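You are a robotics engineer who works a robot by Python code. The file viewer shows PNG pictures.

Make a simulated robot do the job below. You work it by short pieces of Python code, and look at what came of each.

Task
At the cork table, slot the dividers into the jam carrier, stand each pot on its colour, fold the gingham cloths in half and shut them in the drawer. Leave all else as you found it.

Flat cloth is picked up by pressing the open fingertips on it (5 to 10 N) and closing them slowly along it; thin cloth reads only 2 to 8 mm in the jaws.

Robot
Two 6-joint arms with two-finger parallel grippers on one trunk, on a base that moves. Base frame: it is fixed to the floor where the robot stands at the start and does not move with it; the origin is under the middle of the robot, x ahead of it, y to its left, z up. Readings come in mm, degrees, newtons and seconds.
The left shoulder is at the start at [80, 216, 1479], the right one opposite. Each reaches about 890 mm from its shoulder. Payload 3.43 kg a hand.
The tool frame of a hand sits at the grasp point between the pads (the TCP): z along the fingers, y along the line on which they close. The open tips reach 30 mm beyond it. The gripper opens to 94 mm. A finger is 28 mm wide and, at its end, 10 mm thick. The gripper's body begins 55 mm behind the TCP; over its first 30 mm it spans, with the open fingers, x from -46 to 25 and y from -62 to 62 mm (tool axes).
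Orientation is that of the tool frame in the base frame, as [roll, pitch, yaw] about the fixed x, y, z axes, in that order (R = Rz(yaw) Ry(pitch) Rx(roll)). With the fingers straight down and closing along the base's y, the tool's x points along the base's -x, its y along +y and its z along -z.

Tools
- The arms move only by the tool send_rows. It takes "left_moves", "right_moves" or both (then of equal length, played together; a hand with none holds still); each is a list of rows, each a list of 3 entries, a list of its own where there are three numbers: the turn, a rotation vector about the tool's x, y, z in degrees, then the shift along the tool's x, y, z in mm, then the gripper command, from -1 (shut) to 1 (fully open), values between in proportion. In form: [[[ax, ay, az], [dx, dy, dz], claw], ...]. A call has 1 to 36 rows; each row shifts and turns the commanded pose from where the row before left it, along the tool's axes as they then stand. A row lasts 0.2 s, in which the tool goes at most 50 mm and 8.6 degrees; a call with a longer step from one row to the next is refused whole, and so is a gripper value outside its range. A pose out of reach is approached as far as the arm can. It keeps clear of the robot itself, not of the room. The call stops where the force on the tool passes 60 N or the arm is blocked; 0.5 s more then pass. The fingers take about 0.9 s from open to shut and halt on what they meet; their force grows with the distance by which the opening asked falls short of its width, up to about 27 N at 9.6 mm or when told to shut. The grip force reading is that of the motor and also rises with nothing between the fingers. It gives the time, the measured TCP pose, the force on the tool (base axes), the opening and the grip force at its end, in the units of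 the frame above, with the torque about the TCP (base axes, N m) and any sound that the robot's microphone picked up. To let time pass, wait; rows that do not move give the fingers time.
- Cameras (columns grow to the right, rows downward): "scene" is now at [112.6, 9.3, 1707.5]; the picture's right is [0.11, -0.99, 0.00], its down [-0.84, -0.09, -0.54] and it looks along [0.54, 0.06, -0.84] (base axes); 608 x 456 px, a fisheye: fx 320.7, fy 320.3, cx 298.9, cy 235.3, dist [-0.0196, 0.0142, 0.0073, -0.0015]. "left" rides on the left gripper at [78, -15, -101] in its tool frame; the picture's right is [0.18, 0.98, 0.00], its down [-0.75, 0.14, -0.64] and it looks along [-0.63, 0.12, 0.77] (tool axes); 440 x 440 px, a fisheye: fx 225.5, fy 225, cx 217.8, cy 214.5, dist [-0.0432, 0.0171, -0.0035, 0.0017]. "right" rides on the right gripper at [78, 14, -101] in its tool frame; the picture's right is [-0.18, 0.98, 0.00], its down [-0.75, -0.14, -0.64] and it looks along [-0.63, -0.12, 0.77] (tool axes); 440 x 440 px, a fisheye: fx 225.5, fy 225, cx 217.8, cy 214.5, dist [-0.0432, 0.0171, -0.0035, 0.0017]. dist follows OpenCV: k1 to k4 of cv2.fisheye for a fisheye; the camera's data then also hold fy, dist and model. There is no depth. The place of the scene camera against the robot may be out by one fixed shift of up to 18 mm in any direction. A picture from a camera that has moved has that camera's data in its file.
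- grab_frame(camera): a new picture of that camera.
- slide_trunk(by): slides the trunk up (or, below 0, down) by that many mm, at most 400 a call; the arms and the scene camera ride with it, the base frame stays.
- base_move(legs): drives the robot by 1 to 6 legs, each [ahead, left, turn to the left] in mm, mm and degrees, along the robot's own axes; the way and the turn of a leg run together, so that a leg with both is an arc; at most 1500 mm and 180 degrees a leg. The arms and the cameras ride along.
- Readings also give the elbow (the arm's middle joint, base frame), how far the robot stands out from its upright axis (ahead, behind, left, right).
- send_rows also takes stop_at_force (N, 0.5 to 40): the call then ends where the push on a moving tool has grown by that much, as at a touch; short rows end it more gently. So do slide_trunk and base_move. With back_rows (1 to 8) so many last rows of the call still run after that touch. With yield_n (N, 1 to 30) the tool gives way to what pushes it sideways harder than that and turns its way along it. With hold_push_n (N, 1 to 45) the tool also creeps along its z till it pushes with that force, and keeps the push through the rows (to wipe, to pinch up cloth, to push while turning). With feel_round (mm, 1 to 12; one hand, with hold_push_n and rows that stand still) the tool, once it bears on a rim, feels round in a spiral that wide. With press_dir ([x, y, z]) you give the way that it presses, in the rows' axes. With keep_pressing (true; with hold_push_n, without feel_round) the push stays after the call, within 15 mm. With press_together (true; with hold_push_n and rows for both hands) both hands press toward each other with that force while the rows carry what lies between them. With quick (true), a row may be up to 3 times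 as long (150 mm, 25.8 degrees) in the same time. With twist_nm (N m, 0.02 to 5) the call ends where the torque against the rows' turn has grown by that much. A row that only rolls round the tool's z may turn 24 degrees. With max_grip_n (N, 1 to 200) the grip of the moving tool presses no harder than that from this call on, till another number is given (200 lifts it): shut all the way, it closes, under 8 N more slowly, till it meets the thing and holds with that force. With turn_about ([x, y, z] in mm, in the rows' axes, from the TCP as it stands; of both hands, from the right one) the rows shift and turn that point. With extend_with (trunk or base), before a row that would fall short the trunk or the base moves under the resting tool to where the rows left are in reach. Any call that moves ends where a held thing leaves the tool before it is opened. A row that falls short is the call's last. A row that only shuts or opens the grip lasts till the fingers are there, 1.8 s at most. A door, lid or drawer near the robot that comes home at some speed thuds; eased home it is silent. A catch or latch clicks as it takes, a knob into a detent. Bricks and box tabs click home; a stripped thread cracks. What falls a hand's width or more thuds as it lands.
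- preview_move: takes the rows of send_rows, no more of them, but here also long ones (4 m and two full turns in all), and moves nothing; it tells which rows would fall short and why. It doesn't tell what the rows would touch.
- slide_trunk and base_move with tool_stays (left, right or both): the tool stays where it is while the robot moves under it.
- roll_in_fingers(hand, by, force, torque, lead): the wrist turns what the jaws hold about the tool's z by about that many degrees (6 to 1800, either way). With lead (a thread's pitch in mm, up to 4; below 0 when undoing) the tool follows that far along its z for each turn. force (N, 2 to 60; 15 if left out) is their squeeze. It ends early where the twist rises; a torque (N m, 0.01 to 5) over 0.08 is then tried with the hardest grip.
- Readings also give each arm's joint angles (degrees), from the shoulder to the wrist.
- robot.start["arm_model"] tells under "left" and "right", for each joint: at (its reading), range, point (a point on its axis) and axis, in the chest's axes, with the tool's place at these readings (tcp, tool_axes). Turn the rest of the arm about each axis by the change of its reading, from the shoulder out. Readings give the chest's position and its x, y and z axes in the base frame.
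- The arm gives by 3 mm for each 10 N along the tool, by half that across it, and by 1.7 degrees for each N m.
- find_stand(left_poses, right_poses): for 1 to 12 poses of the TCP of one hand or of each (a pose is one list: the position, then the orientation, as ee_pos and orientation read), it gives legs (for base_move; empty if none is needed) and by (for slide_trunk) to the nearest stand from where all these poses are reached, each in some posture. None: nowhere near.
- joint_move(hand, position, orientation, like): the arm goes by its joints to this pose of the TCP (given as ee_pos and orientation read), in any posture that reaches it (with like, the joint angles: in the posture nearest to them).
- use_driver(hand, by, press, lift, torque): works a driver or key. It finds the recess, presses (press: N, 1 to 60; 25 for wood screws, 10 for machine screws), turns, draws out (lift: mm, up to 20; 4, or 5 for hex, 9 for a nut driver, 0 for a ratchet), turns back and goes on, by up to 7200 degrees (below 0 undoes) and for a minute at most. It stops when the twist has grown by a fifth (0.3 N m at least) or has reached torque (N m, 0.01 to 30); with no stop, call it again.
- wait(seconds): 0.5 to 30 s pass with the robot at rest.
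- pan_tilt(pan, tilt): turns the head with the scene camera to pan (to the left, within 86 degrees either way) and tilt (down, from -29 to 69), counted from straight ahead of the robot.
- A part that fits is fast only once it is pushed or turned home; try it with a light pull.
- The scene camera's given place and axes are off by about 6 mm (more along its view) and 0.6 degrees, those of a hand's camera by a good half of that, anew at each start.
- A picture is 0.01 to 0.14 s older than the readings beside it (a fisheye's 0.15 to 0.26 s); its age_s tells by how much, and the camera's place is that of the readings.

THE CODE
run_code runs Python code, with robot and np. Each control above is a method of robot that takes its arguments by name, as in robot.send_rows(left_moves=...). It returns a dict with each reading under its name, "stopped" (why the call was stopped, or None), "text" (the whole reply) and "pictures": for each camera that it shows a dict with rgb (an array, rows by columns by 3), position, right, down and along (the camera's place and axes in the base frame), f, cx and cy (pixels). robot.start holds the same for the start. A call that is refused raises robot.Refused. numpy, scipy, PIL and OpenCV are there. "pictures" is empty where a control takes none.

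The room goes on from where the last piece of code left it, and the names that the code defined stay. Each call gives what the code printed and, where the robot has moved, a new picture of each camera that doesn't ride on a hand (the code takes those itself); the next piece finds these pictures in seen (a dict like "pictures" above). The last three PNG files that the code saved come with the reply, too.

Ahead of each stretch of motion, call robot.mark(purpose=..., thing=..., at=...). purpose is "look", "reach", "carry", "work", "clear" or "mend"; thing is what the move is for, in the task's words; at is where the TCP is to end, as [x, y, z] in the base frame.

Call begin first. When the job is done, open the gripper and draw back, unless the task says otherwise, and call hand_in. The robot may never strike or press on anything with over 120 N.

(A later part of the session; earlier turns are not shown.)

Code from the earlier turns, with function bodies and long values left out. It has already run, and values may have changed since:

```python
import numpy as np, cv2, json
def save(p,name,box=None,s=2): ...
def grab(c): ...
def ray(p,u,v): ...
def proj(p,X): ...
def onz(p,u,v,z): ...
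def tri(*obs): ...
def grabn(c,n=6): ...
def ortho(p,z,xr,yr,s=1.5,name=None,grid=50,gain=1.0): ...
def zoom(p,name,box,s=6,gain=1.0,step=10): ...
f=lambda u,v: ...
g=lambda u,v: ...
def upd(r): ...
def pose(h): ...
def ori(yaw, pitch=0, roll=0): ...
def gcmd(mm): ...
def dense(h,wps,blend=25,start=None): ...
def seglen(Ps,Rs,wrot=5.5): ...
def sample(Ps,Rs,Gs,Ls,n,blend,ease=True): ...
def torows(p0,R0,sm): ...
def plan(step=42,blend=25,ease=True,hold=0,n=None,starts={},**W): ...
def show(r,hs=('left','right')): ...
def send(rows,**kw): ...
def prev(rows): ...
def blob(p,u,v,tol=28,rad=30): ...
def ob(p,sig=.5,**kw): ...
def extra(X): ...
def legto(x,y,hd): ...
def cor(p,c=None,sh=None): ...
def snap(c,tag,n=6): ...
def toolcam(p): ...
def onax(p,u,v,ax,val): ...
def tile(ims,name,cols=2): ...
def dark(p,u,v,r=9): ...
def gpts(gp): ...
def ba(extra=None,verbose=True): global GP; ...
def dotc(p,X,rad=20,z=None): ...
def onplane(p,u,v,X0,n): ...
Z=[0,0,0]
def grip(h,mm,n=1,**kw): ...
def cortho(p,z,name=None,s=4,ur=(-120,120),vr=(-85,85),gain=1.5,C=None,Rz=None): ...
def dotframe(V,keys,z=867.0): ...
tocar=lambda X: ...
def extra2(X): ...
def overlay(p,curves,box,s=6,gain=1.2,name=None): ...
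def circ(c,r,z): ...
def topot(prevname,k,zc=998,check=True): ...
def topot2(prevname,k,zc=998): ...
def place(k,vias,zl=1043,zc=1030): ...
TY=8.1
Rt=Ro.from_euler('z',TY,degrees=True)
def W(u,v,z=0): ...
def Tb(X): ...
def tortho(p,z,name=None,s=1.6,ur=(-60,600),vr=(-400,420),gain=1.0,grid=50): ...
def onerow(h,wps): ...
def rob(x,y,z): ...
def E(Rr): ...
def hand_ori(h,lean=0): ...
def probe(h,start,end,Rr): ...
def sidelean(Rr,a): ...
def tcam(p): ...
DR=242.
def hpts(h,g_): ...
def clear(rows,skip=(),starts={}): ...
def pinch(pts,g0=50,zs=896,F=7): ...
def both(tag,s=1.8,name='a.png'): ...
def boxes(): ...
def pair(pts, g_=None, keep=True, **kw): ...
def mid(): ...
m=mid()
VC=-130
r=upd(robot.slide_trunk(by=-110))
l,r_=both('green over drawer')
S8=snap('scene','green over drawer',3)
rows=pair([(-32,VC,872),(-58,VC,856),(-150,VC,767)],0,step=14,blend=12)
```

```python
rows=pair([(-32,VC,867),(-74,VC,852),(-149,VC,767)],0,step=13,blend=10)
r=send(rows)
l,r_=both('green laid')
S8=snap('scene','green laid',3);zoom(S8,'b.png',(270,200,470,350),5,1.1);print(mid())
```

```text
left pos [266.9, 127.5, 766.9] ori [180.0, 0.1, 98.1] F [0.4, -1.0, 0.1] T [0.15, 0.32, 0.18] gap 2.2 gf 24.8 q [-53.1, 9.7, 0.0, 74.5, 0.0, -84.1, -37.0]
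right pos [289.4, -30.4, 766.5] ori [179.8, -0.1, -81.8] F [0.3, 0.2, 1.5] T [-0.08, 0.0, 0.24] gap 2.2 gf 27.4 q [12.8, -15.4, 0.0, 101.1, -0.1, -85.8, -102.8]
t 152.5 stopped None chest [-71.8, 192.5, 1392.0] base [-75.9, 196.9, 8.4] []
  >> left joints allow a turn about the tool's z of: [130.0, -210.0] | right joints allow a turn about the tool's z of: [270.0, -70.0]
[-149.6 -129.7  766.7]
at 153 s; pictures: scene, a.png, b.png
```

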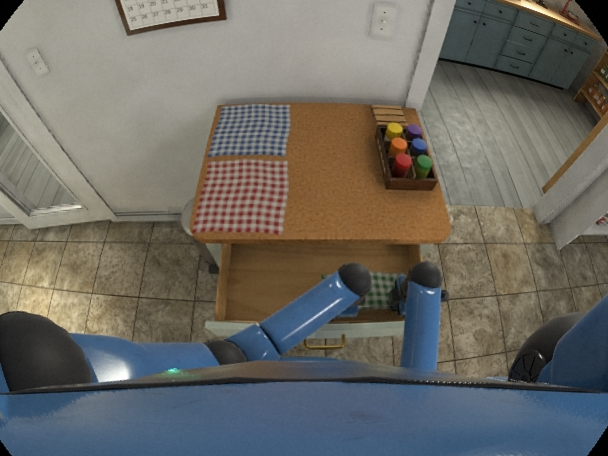

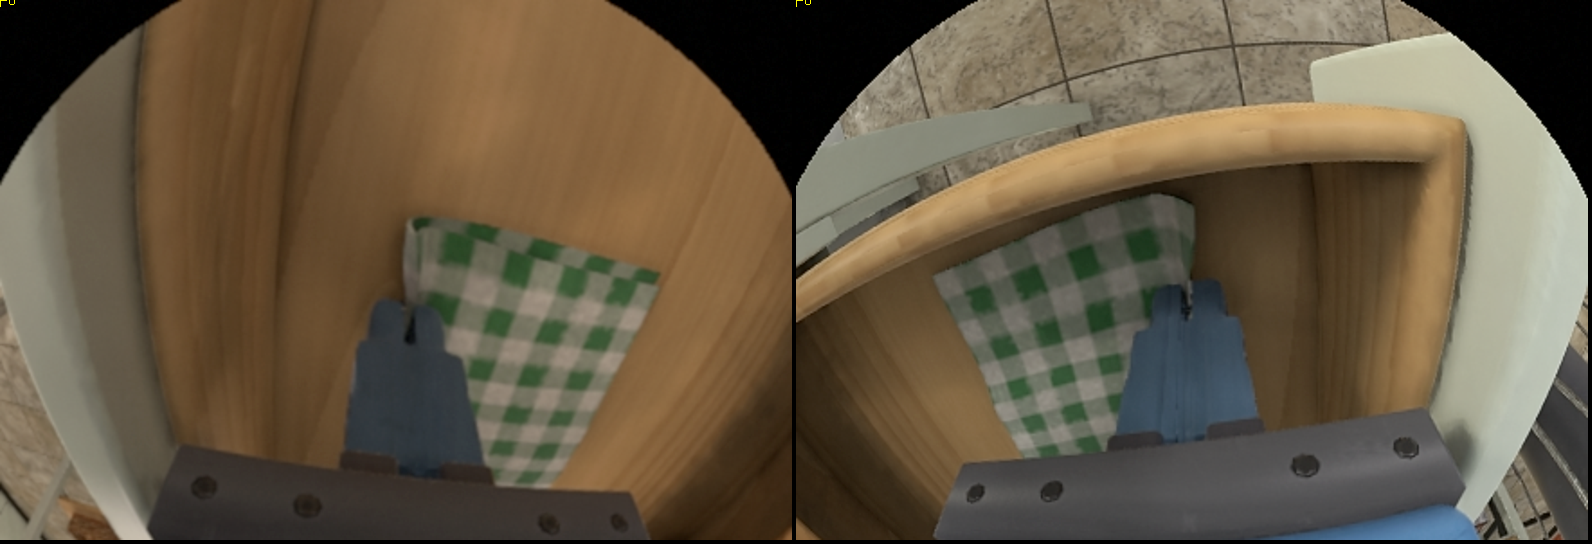

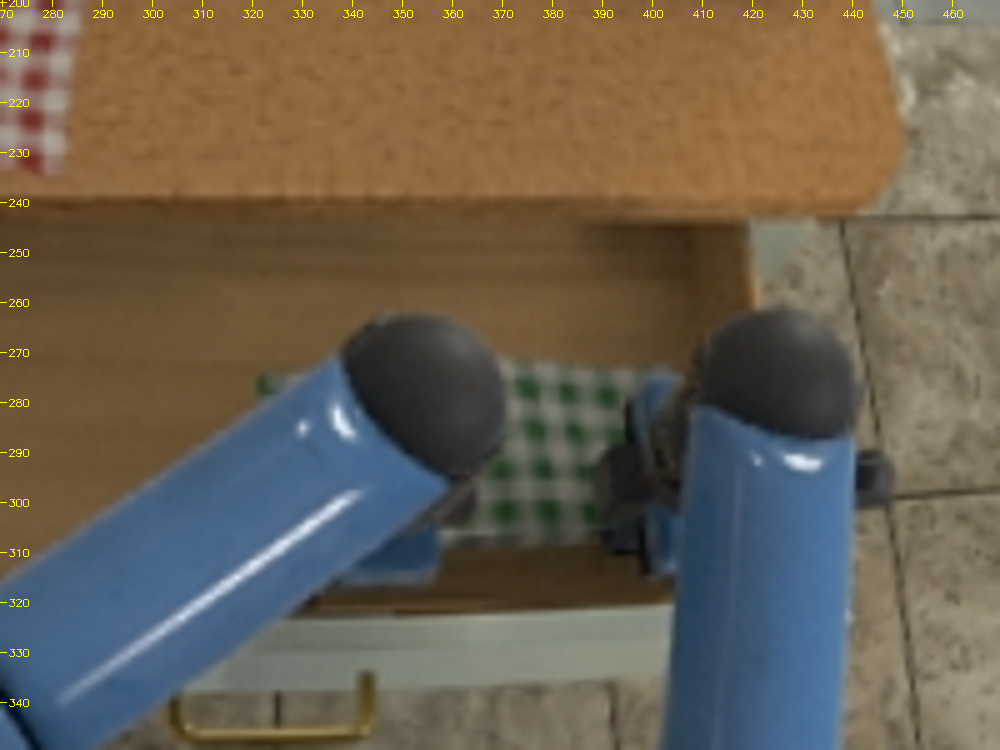

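```python
robot.mark(purpose='clear',thing='green cloth',at=list(W(-145,-210,860)))
rr=[[Z,Z,gcmd(38)]]
r=send({'left_moves':rr,'right_moves':rr})
l,r_=both('green released',name='c.png')
m=mid()
rows=pair([(m[0]+1,m[1],800,38),(-120,-105,900,44),(-60,-50,922,50),(105,67,918,50)],step=36,blend=20)
prev(rows);clear(rows)
```

```text
left pos [267.0, 127.5, 766.7] ori [180.0, 0.1, 98.1] F [0.7, -0.9, -0.6] T [0.14, 0.32, 0.18] gap 38.4 gf 0.0 q [-53.1, 9.7, 0.0, 74.4, 0.1, -84.0, -37.0]
right pos [289.6, -30.7, 766.1] ori [179.8, 0.4, -81.8] F [0.4, 0.0, 1.0] T [-0.04, 0.0, 0.24] gap 38.2 gf 0.0 q [13.3, -15.3, 0.0, 100.9, 0.4, -85.9, -103.3]
t 153.5 stopped None chest [-71.8, 192.4, 1391.9] base [-75.9, 196.9, 8.4] []
  >> left joints allow a turn about the tool's z of: [130.0, -210.0] | right joints allow a turn about the tool's z of: [270.0, -70.0]
every row is in reach
left {'front': (13.1, 1), 'boxfront': (9.5, 1), 'floor': (10.6, 1), 'top': (27.5, 14)}
right {'front': (13.2, 1), 'boxfront': (9.1, 1), 'sideR': (35.8, 1), 'floor': (9.9, 1), 'top': (27.5, 14)}
at 154 s; pictures: scene, c.png
```

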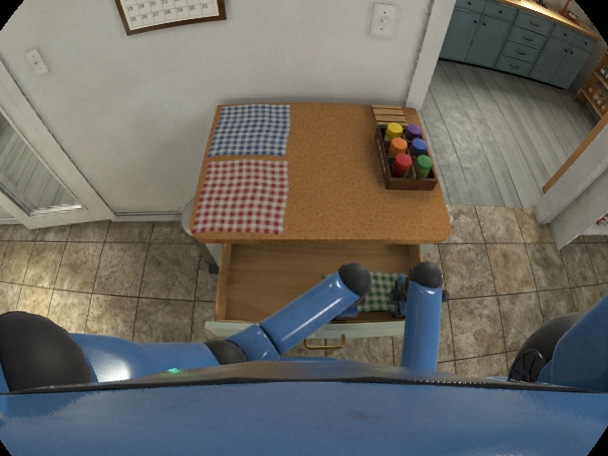

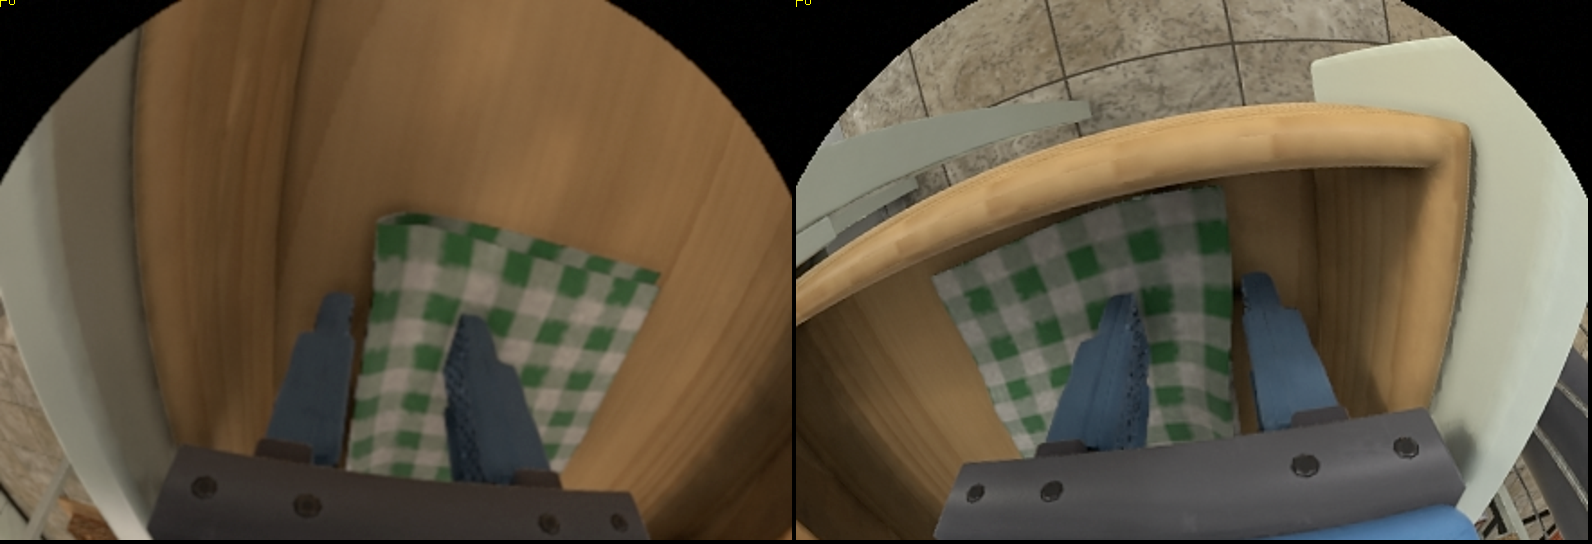

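```python
robot.mark(purpose='reach',thing='red cloth',at=list(W(145,145,891)))
r=send(rows)
b=W(-440,225);leg=legto(b[0],b[1],TY);print(leg)
r=upd(robot.base_move(legs=[leg]));show(r);print(Tb([*r['robot x, y, heading'][:2],0]),mid())
l,r_=both('above red')
S9=snap('scene','above red',4)
tile([tortho(l,861.5,None,2.0,(-20,330),(80,380),grid=25),tortho(r_,861.5,None,2.0,(-20,330),(80,380),grid=25)],'b.png')
tortho(S9,733,'c.png',2,(-240,60),(-300,300),gain=1.2);
```

```text
left pos [493.2, 358.2, 917.6] ori [-179.8, -0.2, 98.1] F [-1.3, -0.3, -0.4] T [-0.1, -0.01, 0.1] gap 49.3 gf 0.1 q [-14.7, 28.0, 0.0, 74.6, -0.1, -102.9, -75.4]
right pos [514.2, 200.1, 918.8] ori [-179.9, -0.2, -82.2] F [-0.1, -1.3, 0.9] T [0.14, -0.23, 0.22] gap 49.1 gf 0.0 q [-15.7, 27.9, 0.0, 75.0, -0.3, -102.8, -73.9]
t 156.8 stopped None chest [-71.9, 192.3, 1392.0] base [-75.9, 196.9, 8.4] []
  >> left joints allow a turn about the tool's z of: [90.0, -240.0] | right joints allow a turn about the tool's z of: [240.0, -90.0]
[39.640749053484114, 157.80386193373835, -0.3000000000000007]
left pos [510.6, 511.5, 917.8] ori [-179.9, -0.4, 97.7] F [-0.7, -0.8, 0.4] T [-0.01, 0.09, 0.05] gap 49.3 gf 0.0 q [-14.8, 27.8, 0.0, 74.8, -0.2, -102.8, -75.3]
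right pos [530.9, 353.0, 918.7] ori [-179.8, 0.0, -82.6] F [0.1, 0.1, 0.8] T [-0.04, -0.08, 0.04] gap 49.1 gf 0.1 q [-15.7, 27.8, 0.0, 75.1, -0.3, -102.8, -74.0]
t 158.4 stopped None chest [-55.0, 347.9, 1392.0] base [-56.3, 352.4, 7.9] []
[-437.9  218.3    0. ] [144.6 216.  918.2]
at 158 s; pictures: scene, a.png, b.png, c.png
```

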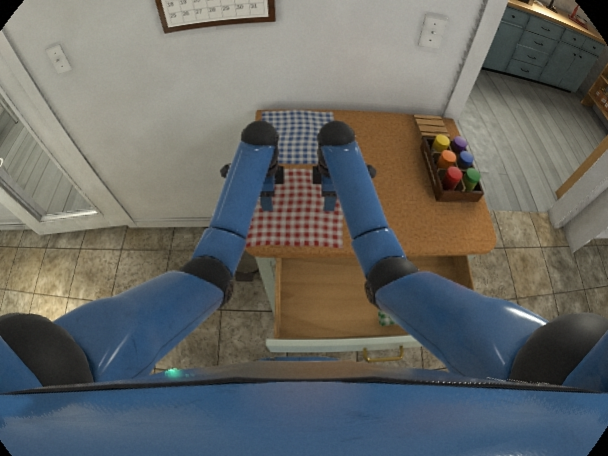

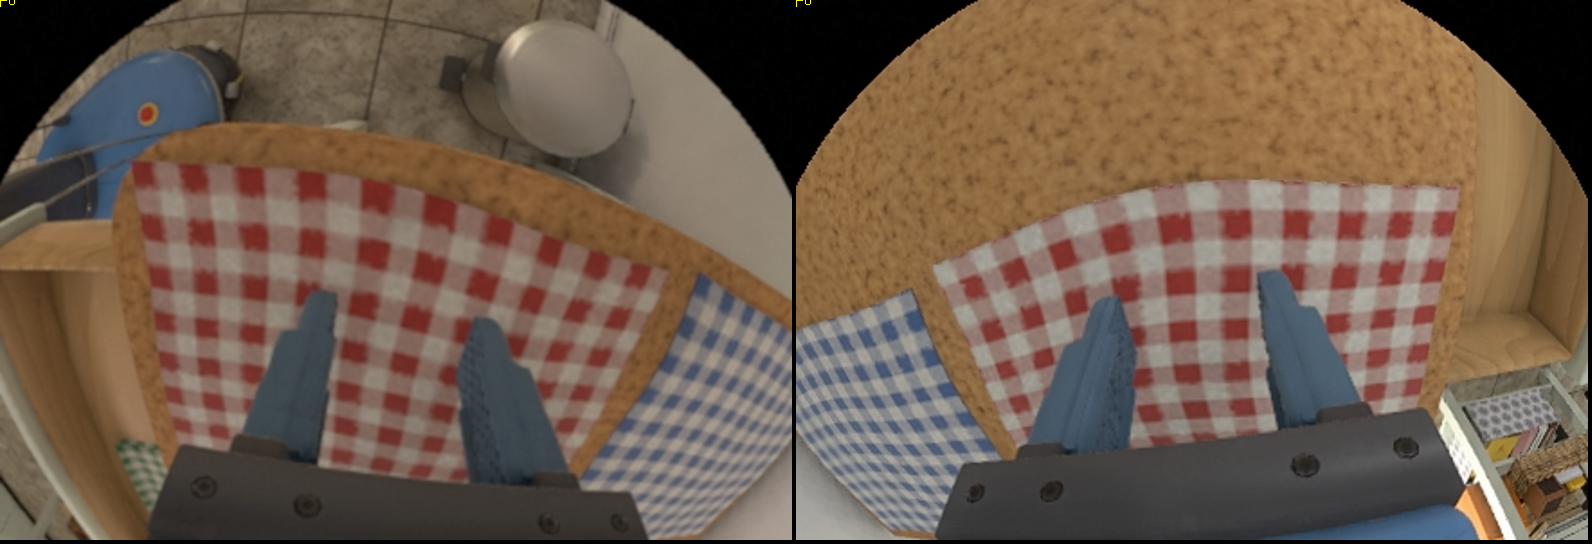

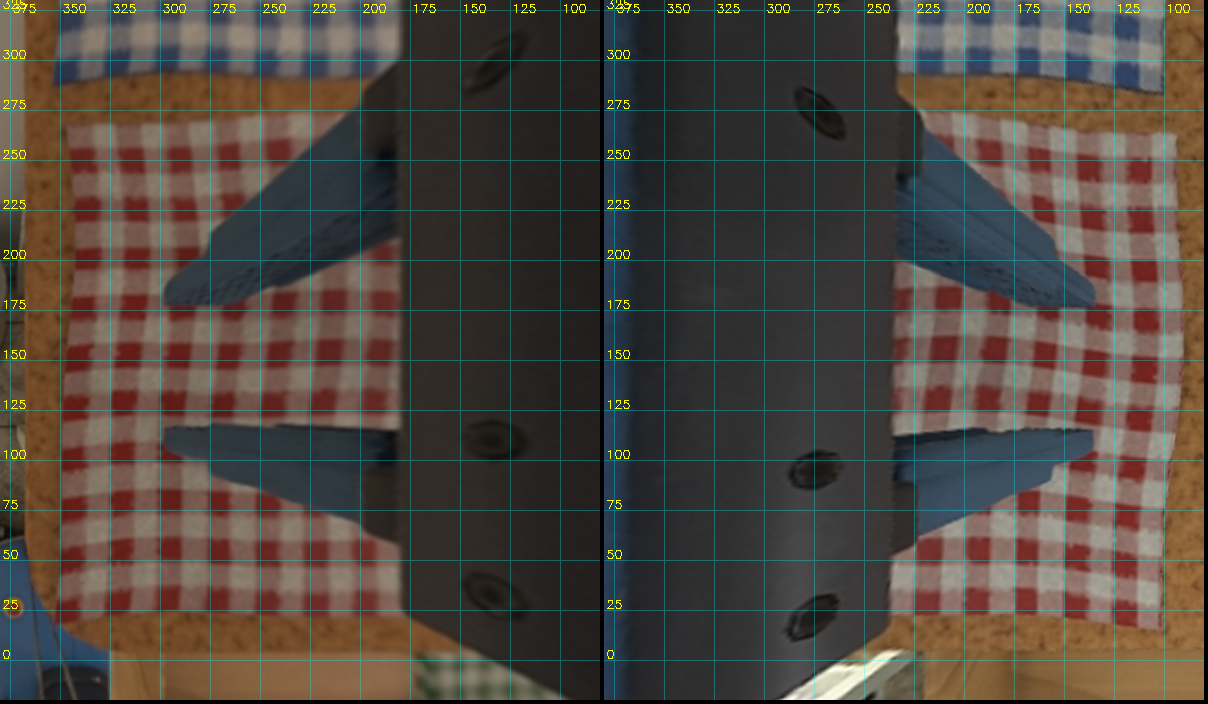

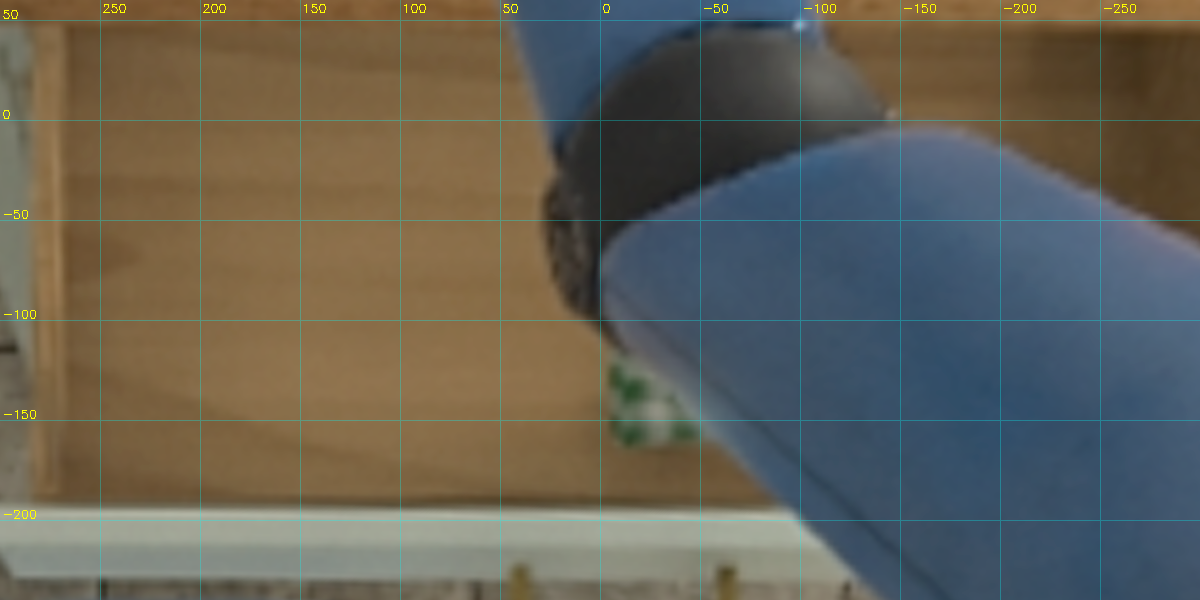

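```python
def pinch(pts,g0=50,zs=895.5,F=6.5):
    rows=plan(left=[(W(*pts['left'],zs),hand_ori('left'),g0)],right=[(W(*pts['right'],zs),hand_ori('right'),g0)],step=9,ease=False)
    r=send(rows)
    seq=[g0]*3+list(np.arange(g0-9,13,-9.0))+[0,0]
    rr=[[Z,Z,gcmd(x)] for x in seq]
    return send({'left_moves':rr,'right_moves':rr},hold_push_n=F)
robot.mark(purpose='reach',thing='red cloth',at=list(W(142,140,891)))
r=pinch(dict(left=(146,300),right=(142,140)))
l,r_=both('red pinched')
tile([tortho(l,861.5,None,2.0,(-20,330),(80,380),grid=25),tortho(r_,861.5,None,2.0,(-20,330),(80,380),grid=25)],'b.png')
```

```text
left pos [510.6, 517.8, 895.0] ori [-179.8, 0.3, 98.2] F [-1.0, -1.3, 0.7] T [0.23, -0.07, 0.2] gap 49.3 gf 0.0 q [-14.2, 27.4, 0.0, 71.6, 0.4, -99.0, -75.3]
right pos [529.2, 359.6, 895.6] ori [-179.9, -0.3, -82.1] F [0.1, -0.7, 0.4] T [0.2, -0.04, 0.1] gap 49.1 gf 0.0 q [-16.2, 27.5, 0.0, 71.5, -0.4, -99.0, -74.0]
t 159.5 stopped None chest [-54.6, 352.0, 1392.0] base [-56.3, 352.5, 7.9] []
  >> left joints allow a turn about the tool's z of: [90.0, -240.0] | right joints allow a turn about the tool's z of: [240.0, -90.0]
left pos [510.2, 517.7, 891.5] ori [179.8, 0.1, 98.2] F [-2.1, 0.4, 5.9] T [0.01, -0.25, 0.19] gap 3.4 gf 3.5 q [-14.3, 27.3, 0.0, 70.9, 0.0, -98.1, -75.3]
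right pos [528.4, 359.8, 891.7] ori [-179.7, -0.2, -82.0] F [0.6, -0.4, 6.6] T [0.04, 0.12, 0.09] gap 5.0 gf 5.3 q [-16.2, 27.4, 0.0, 70.8, -0.3, -98.0, -74.0]
t 167.3 stopped None chest [-56.3, 352.1, 1392.0] base [-56.3, 352.4, 7.9] []
  >> left joints allow a turn about the tool's z of: [90.0, -240.0] | right joints allow a turn about the tool's z of: [240.0, -90.0]
at 167 s; pictures: scene, a.png, b.png
```

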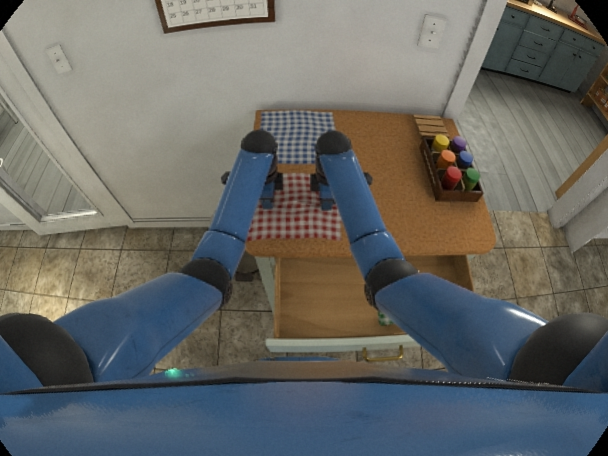

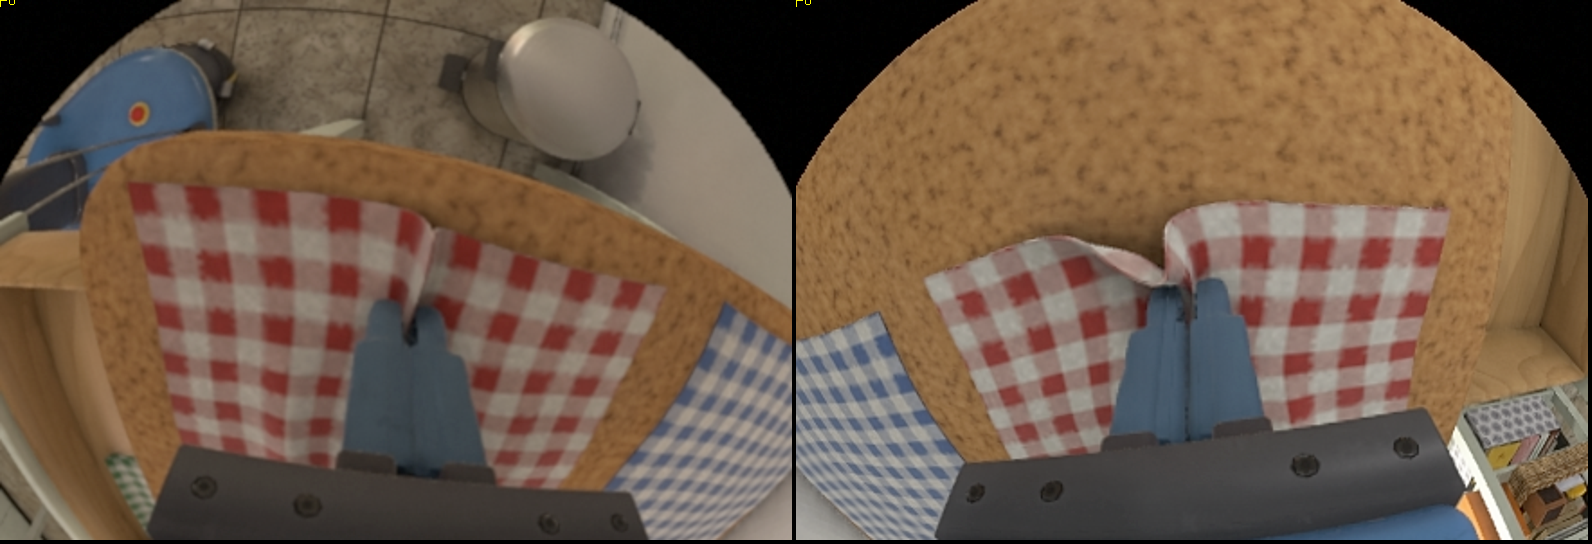

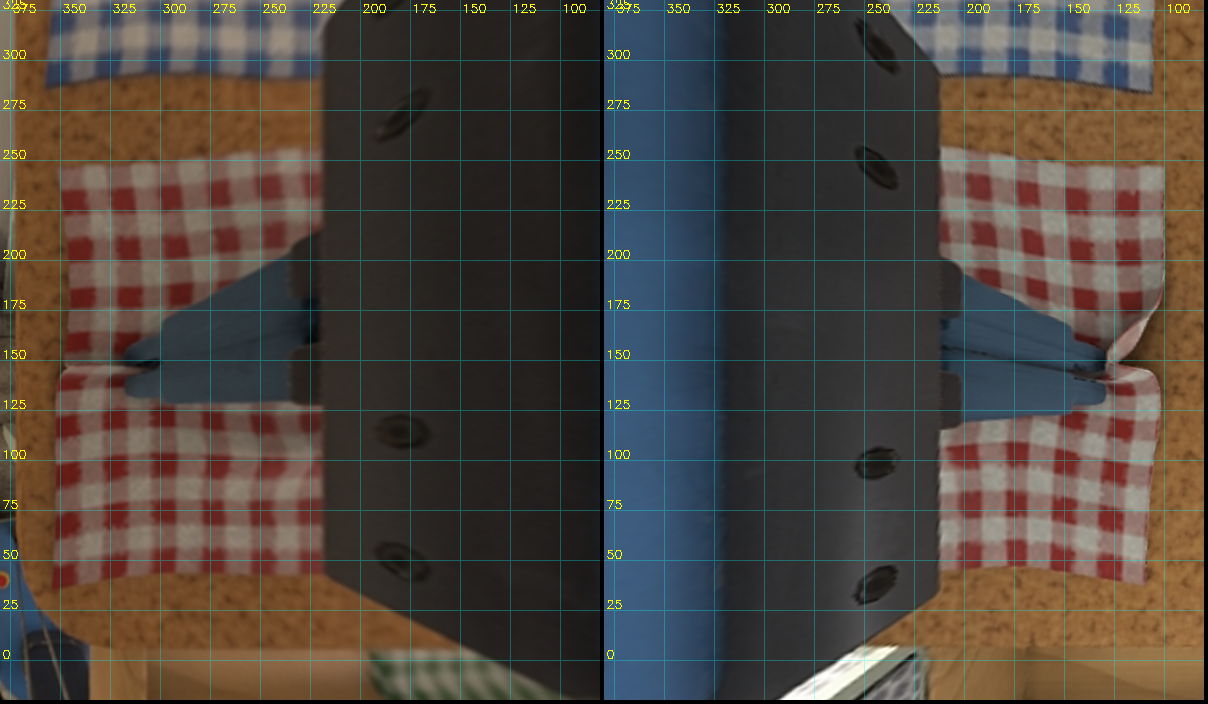

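```python
robot.mark(purpose='work',thing='red cloth',at=list(W(142,140,1012)))
rr=[[Z,[0,0,-3],-1],[Z,[0,0,-4],-1],[Z,[0,0,-6],-1]]
r=send({'left_moves':rr,'right_moves':rr})
if min(r['left_gripper_force'],r['right_gripper_force'])>15 and min(r['left_finger_gap'],r['right_finger_gap'])>1:
    r=upd(robot.slide_trunk(by=110));show(r)
l,r_=both('red hanging')
S8=snap('scene','red hanging',3);zoom(S8,'b.png',(215,130,385,270),6,1.1);
```

```text
left pos [510.3, 517.7, 900.1] ori [179.9, 0.2, 98.2] F [-1.0, -2.6, -2.3] T [0.14, -0.11, 0.13] gap 2.2 gf 27.3 q [-14.3, 27.2, 0.0, 72.9, 0.1, -99.9, -75.3]
right pos [529.3, 359.6, 901.9] ori [-179.9, -0.1, -82.0] F [0.9, 0.8, -0.2] T [0.04, 0.15, 0.03] gap 2.2 gf 27.2 q [-16.1, 27.5, 0.0, 72.7, -0.1, -100.0, -74.1]
t 168.5 stopped None chest [-54.4, 352.3, 1391.9] base [-56.3, 352.4, 7.9] []
  >> left joints allow a turn about the tool's z of: [90.0, -240.0] | right joints allow a turn about the tool's z of: [240.0, -90.0]
left pos [510.4, 518.2, 1010.1] ori [179.9, 0.2, 98.2] F [0.0, -1.9, -0.2] T [0.08, 0.13, 0.21] gap 2.2 gf 26.7 q [-14.2, 27.2, 0.0, 72.7, 0.1, -99.7, -75.4]
right pos [528.8, 359.7, 1011.1] ori [-179.9, -0.1, -82.1] F [-0.7, 0.0, -0.3] T [0.15, -0.13, 0.16] gap 2.2 gf 26.9 q [-16.1, 27.4, 0.0, 72.6, -0.1, -99.8, -74.1]
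t 170.4 stopped None chest [-54.5, 352.3, 1502.5] base [-56.3, 352.4, 7.9] []
at 172 s; pictures: scene, a.png, b.png
```

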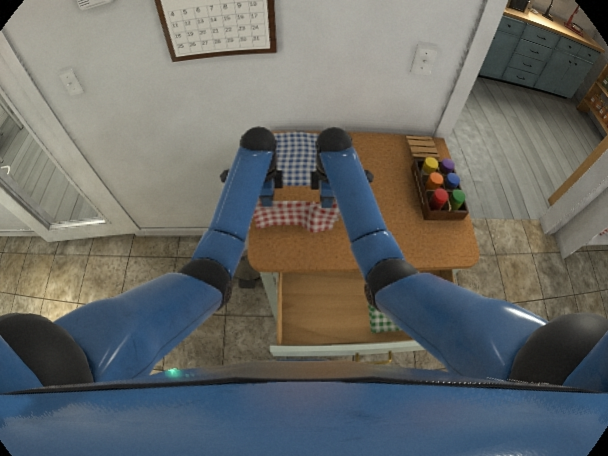

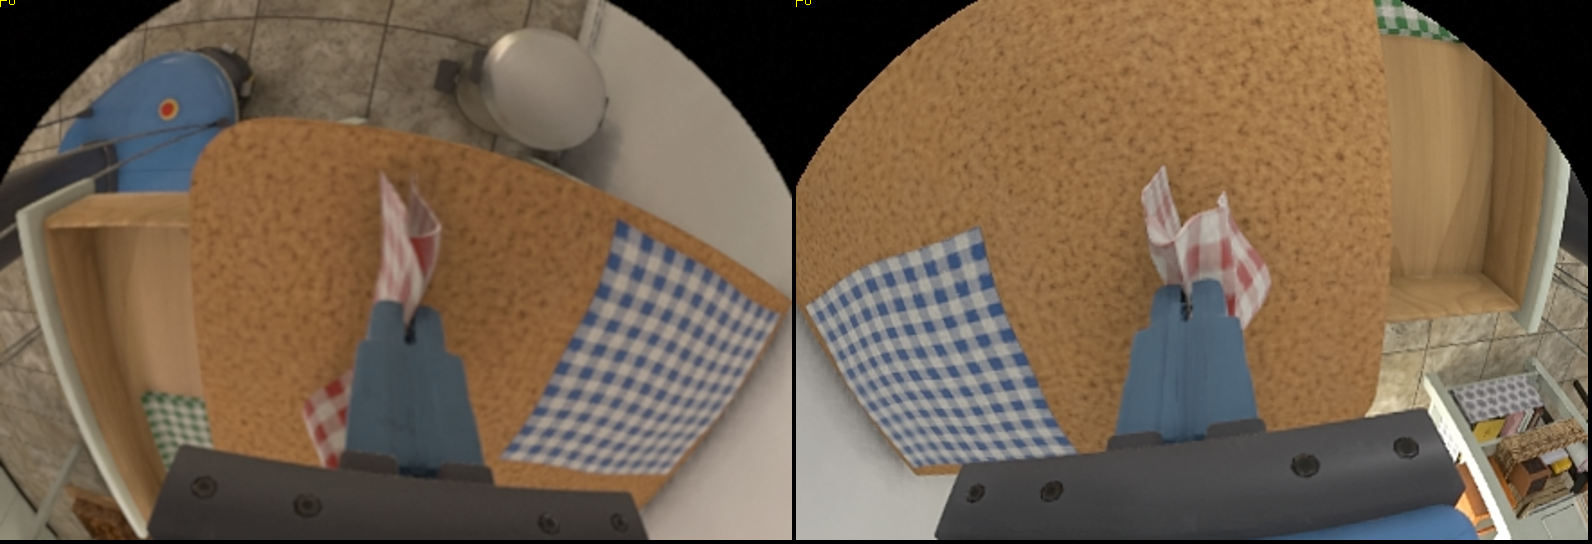

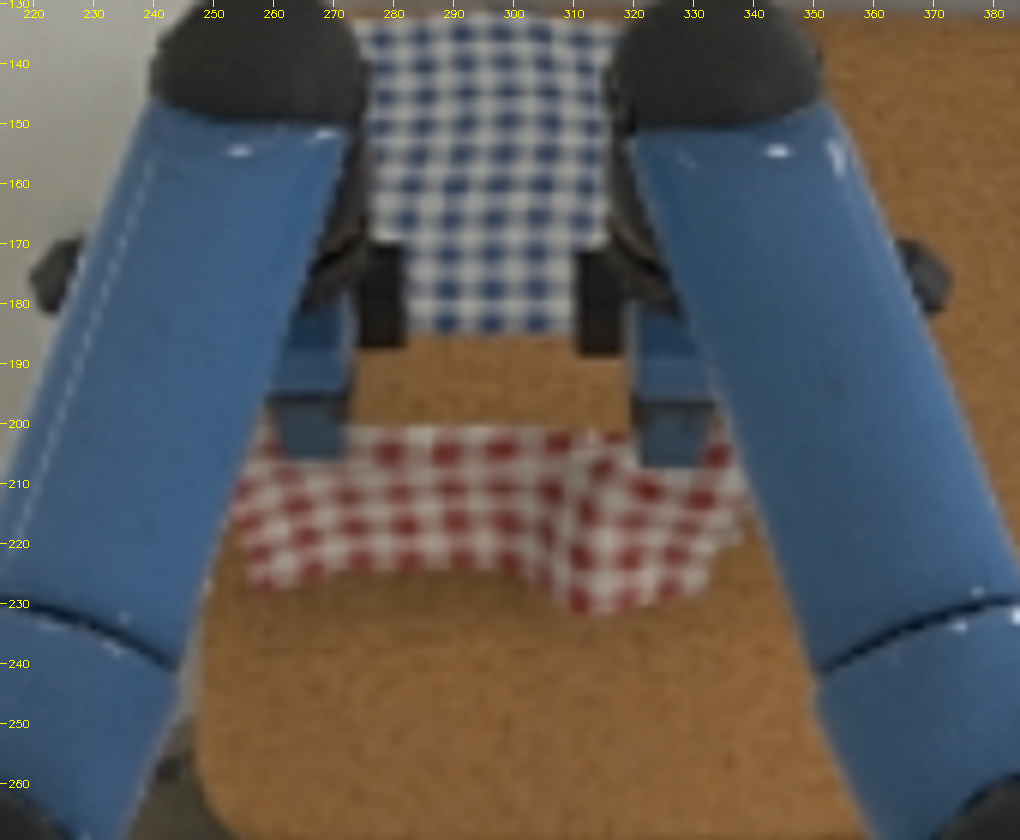

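```python
def pair(pts,g_=None,spread=0,**kw):
    P_={h:pose(h) for h in('left','right')};m=(P_['left'][0]+P_['right'][0])/2
    w={}
    for h,(p,Rr) in P_.items():
        off=p-m;off[2]=0;off*=1+spread/2/np.linalg.norm(off)
        w[h]=[(W(*q[:3])+off,hand_ori(h),q[3] if len(q)>3 else g_) for q in pts]
    return plan(**w,**kw)
m=mid();print(m)
VC2=131
rows=pair([(60,178,m[2]),(-34,VC2,m[2])],0,spread=4,step=24,blend=30)
prev(rows);clear(rows)
robot.mark(purpose='carry',thing='red cloth',at=list(W(-149,VC2-80,766)))
r=send(rows)
print(np.linalg.norm(pose('left')[0]-pose('right')[0]))
l,r_=both('red over drawer')
S8=snap('scene','red over drawer',3);zoom(S8,'b.png',(240,200,440,350),5,1.1);
```

```text
[ 144.4  222.8 1010.6]
every row is in reach
left {}
right {}
left pos [346.7, 403.2, 1012.2] ori [-179.8, 0.2, 98.1] F [-0.1, -6.8, -0.9] T [0.04, 0.04, 0.09] gap 2.2 gf 27.1 q [-34.0, 6.9, 0.0, 102.5, 0.3, -109.4, -55.7]
right pos [365.5, 241.9, 1012.8] ori [179.9, 0.2, -81.5] F [-0.2, 5.6, 2.1] T [0.17, 0.02, 0.03] gap 2.2 gf 27.1 q [-8.6, -3.4, 0.0, 114.4, 0.2, -111.1, -82.1]
t 174.7 stopped None chest [-54.5, 352.3, 1502.5] base [-56.3, 352.4, 7.9] []
  >> left joints allow a turn about the tool's z of: [110.0, -220.0] | right joints allow a turn about the tool's z of: [250.0, -90.0]
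162.39301093335266
at 175 s; pictures: scene, a.png, b.png
```

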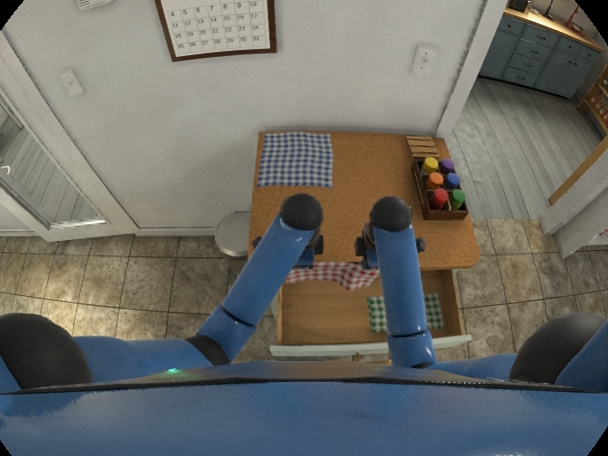

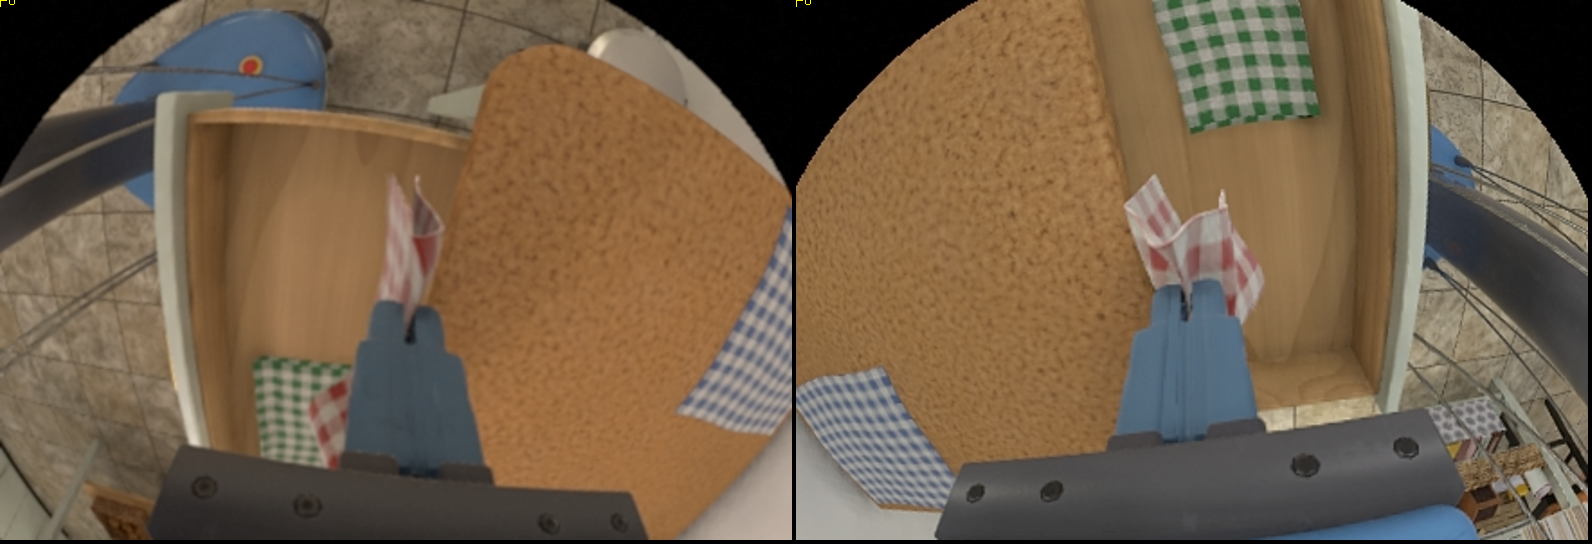

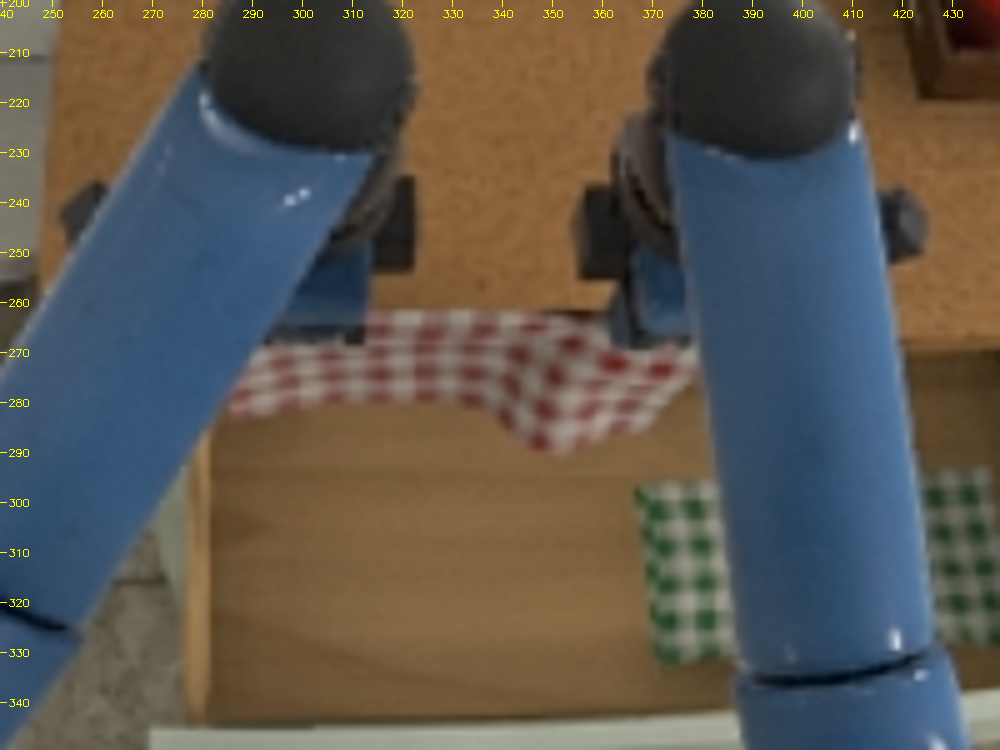

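```python
p,Rr=pose('right');tip=p+Rr.apply([0,0,22])
Q=sidelean(hand_ori('right'),-12);print(Rt.inv().apply(Q.apply([0,0,1])))
tg=tip+Rt.apply([0,1.0,0])-Q.apply([0,0,22])
rows=plan(right=[(tg,Q,0)],step=20,ease=False)
prev(rows)
robot.mark(purpose='mend',thing='red cloth',at=list(tg))
r=send(rows);show(r,['left'])
l,r_=both('red tilted')
S8=snap('scene','red tilted',3);zoom(S8,'b.png',(240,200,440,350),5,1.1);
```

```text
[-0.  -0.2 -1. ]
every row is in reach
right pos [364.4, 248.1, 1012.6] ori [179.8, -11.9, -81.9] F [-1.0, 5.3, 1.9] T [0.2, -0.03, 0.21] gap 2.2 gf 26.9 q [-16.9, -1.9, 0.0, 112.0, -12.4, -113.2, -77.9]
t 176.6 stopped None chest [-54.6, 352.4, 1502.5] base [-56.3, 352.4, 7.9] []
  >> right joints allow a turn about the tool's z of: [250.0, -90.0]
left pos [346.8, 403.1, 1012.2] ori [-179.8, 0.2, 98.1] F [0.2, -6.8, -1.1] T [0.03, 0.04, 0.09] gap 2.2 gf 26.7 q [-34.0, 6.9, 0.0, 102.4, 0.3, -109.3, -55.7]
t 176.6 stopped None chest [-54.6, 352.4, 1502.5] base [-56.3, 352.4, 7.9] []
at 178 s; pictures: scene, a.png, b.png
```

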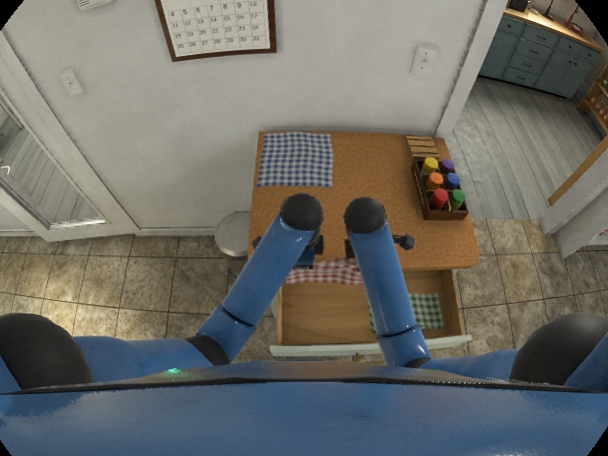

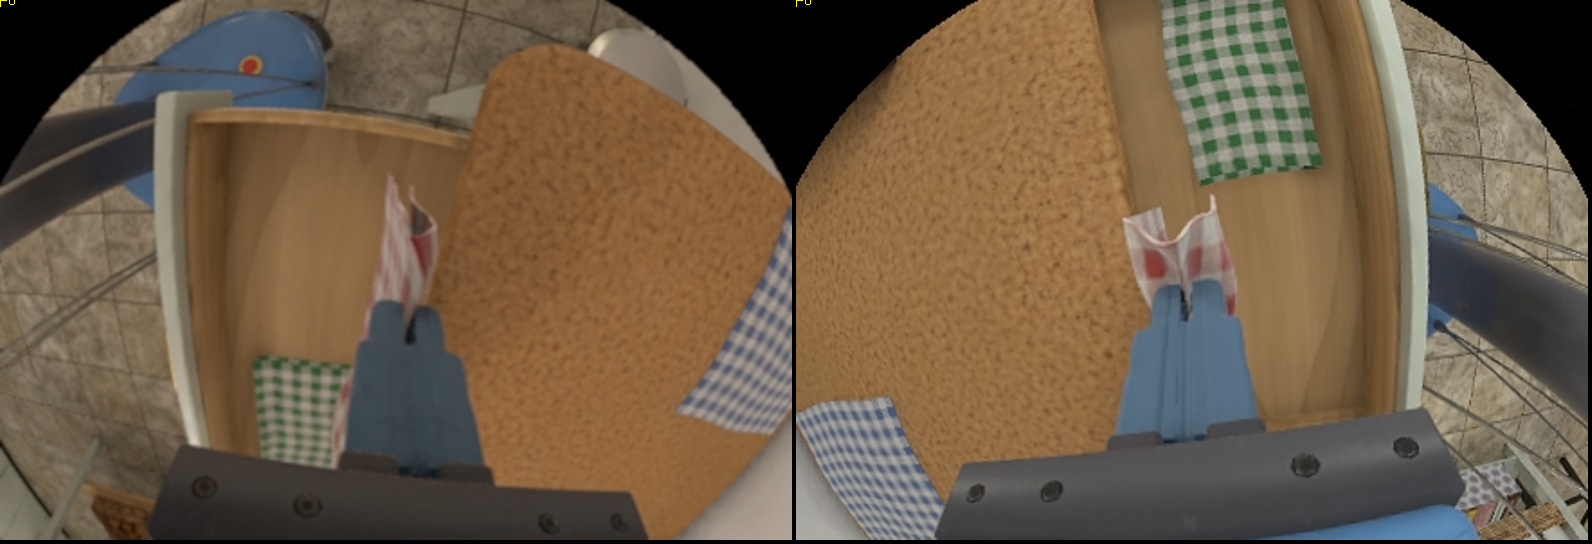

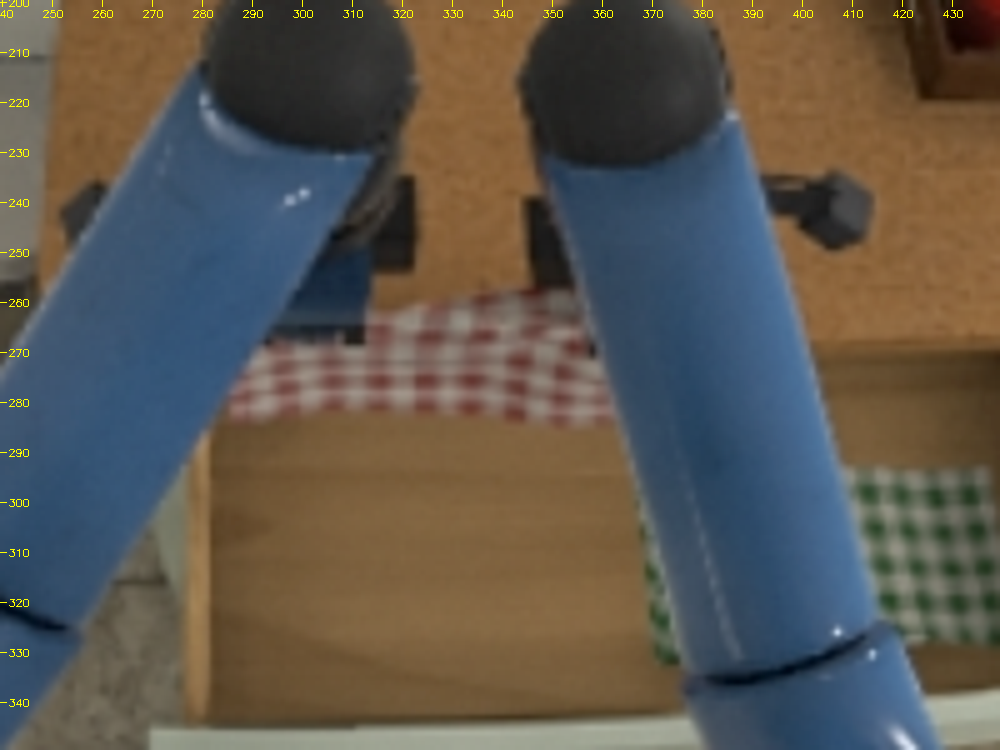

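```python
def shift(ds,g_=None,**kw):
    # both hands by the same offsets (table axes), orientations kept
    w={h:[(pose(h)[0]+Rt.apply(d[:3]),pose(h)[1],d[3] if len(d)>3 else g_) for d in ds] for h in('left','right')}
    return plan(**w,**kw)
robot.mark(purpose='carry',thing='red cloth',at=list(W(-149,VC2-75,768)))
m=mid()
r=send(shift([(-47-m[0],0,-12)],0,step=12,ease=False))
r=upd(robot.slide_trunk(by=-110));show(r)
l,r_=both('red lowered',name='c.png')
m=mid();print(m)
rows=shift([np.array(q)-[m[0],0,m[2]] for q in[(-47,0,867),(-78,0,852),(-150,0,769)]],0,step=13,blend=10)
prev(rows);clear(rows)
```

```text
left pos [332.3, 400.9, 1000.3] ori [-179.9, 0.2, 98.0] F [1.3, -6.9, 0.1] T [-0.04, 0.04, 0.16] gap 2.2 gf 27.3 q [-35.1, 4.7, 0.0, 102.9, 0.3, -107.6, -54.5]
right pos [350.8, 245.9, 1000.6] ori [179.9, -11.9, -82.0] F [-1.9, 4.8, 1.5] T [0.26, -0.03, 0.23] gap 2.2 gf 27.1 q [-17.6, -4.3, 0.0, 112.2, -12.1, -111.2, -76.7]
t 178.4 stopped None chest [-55.5, 352.1, 1502.6] base [-56.3, 352.4, 7.9] []
  >> left joints allow a turn about the tool's z of: [110.0, -220.0] | right joints allow a turn about the tool's z of: [240.0, -90.0]
left pos [332.7, 401.1, 890.8] ori [-179.8, 0.2, 98.0] F [0.4, -8.0, -0.8] T [-0.05, 0.09, -0.04] gap 2.2 gf 26.6 q [-35.1, 4.8, 0.0, 103.1, 0.3, -107.8, -54.6]
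right pos [351.1, 245.6, 890.9] ori [179.8, -11.8, -82.0] F [-1.1, 6.1, 0.7] T [0.35, -0.06, 0.28] gap 2.2 gf 27.0 q [-17.4, -4.3, 0.0, 112.5, -12.1, -111.5, -76.9]
t 180.7 stopped None chest [-55.0, 352.3, 1391.8] base [-56.3, 352.4, 7.9] []
[-47.8 133.4 890.8]
every row is in reach
left {'top': (32.7, 3), 'floor': (9.9, 15), 'front': (14.5, 15), 'boxfront': (9.8, 15), 'sideL': (34.0, 15)}
right {'top': (35.6, 2), 'front': (10.8, 15), 'boxfront': (1.9, 15), 'floor': (7.9, 15)}
at 182 s; pictures: scene, c.png
```

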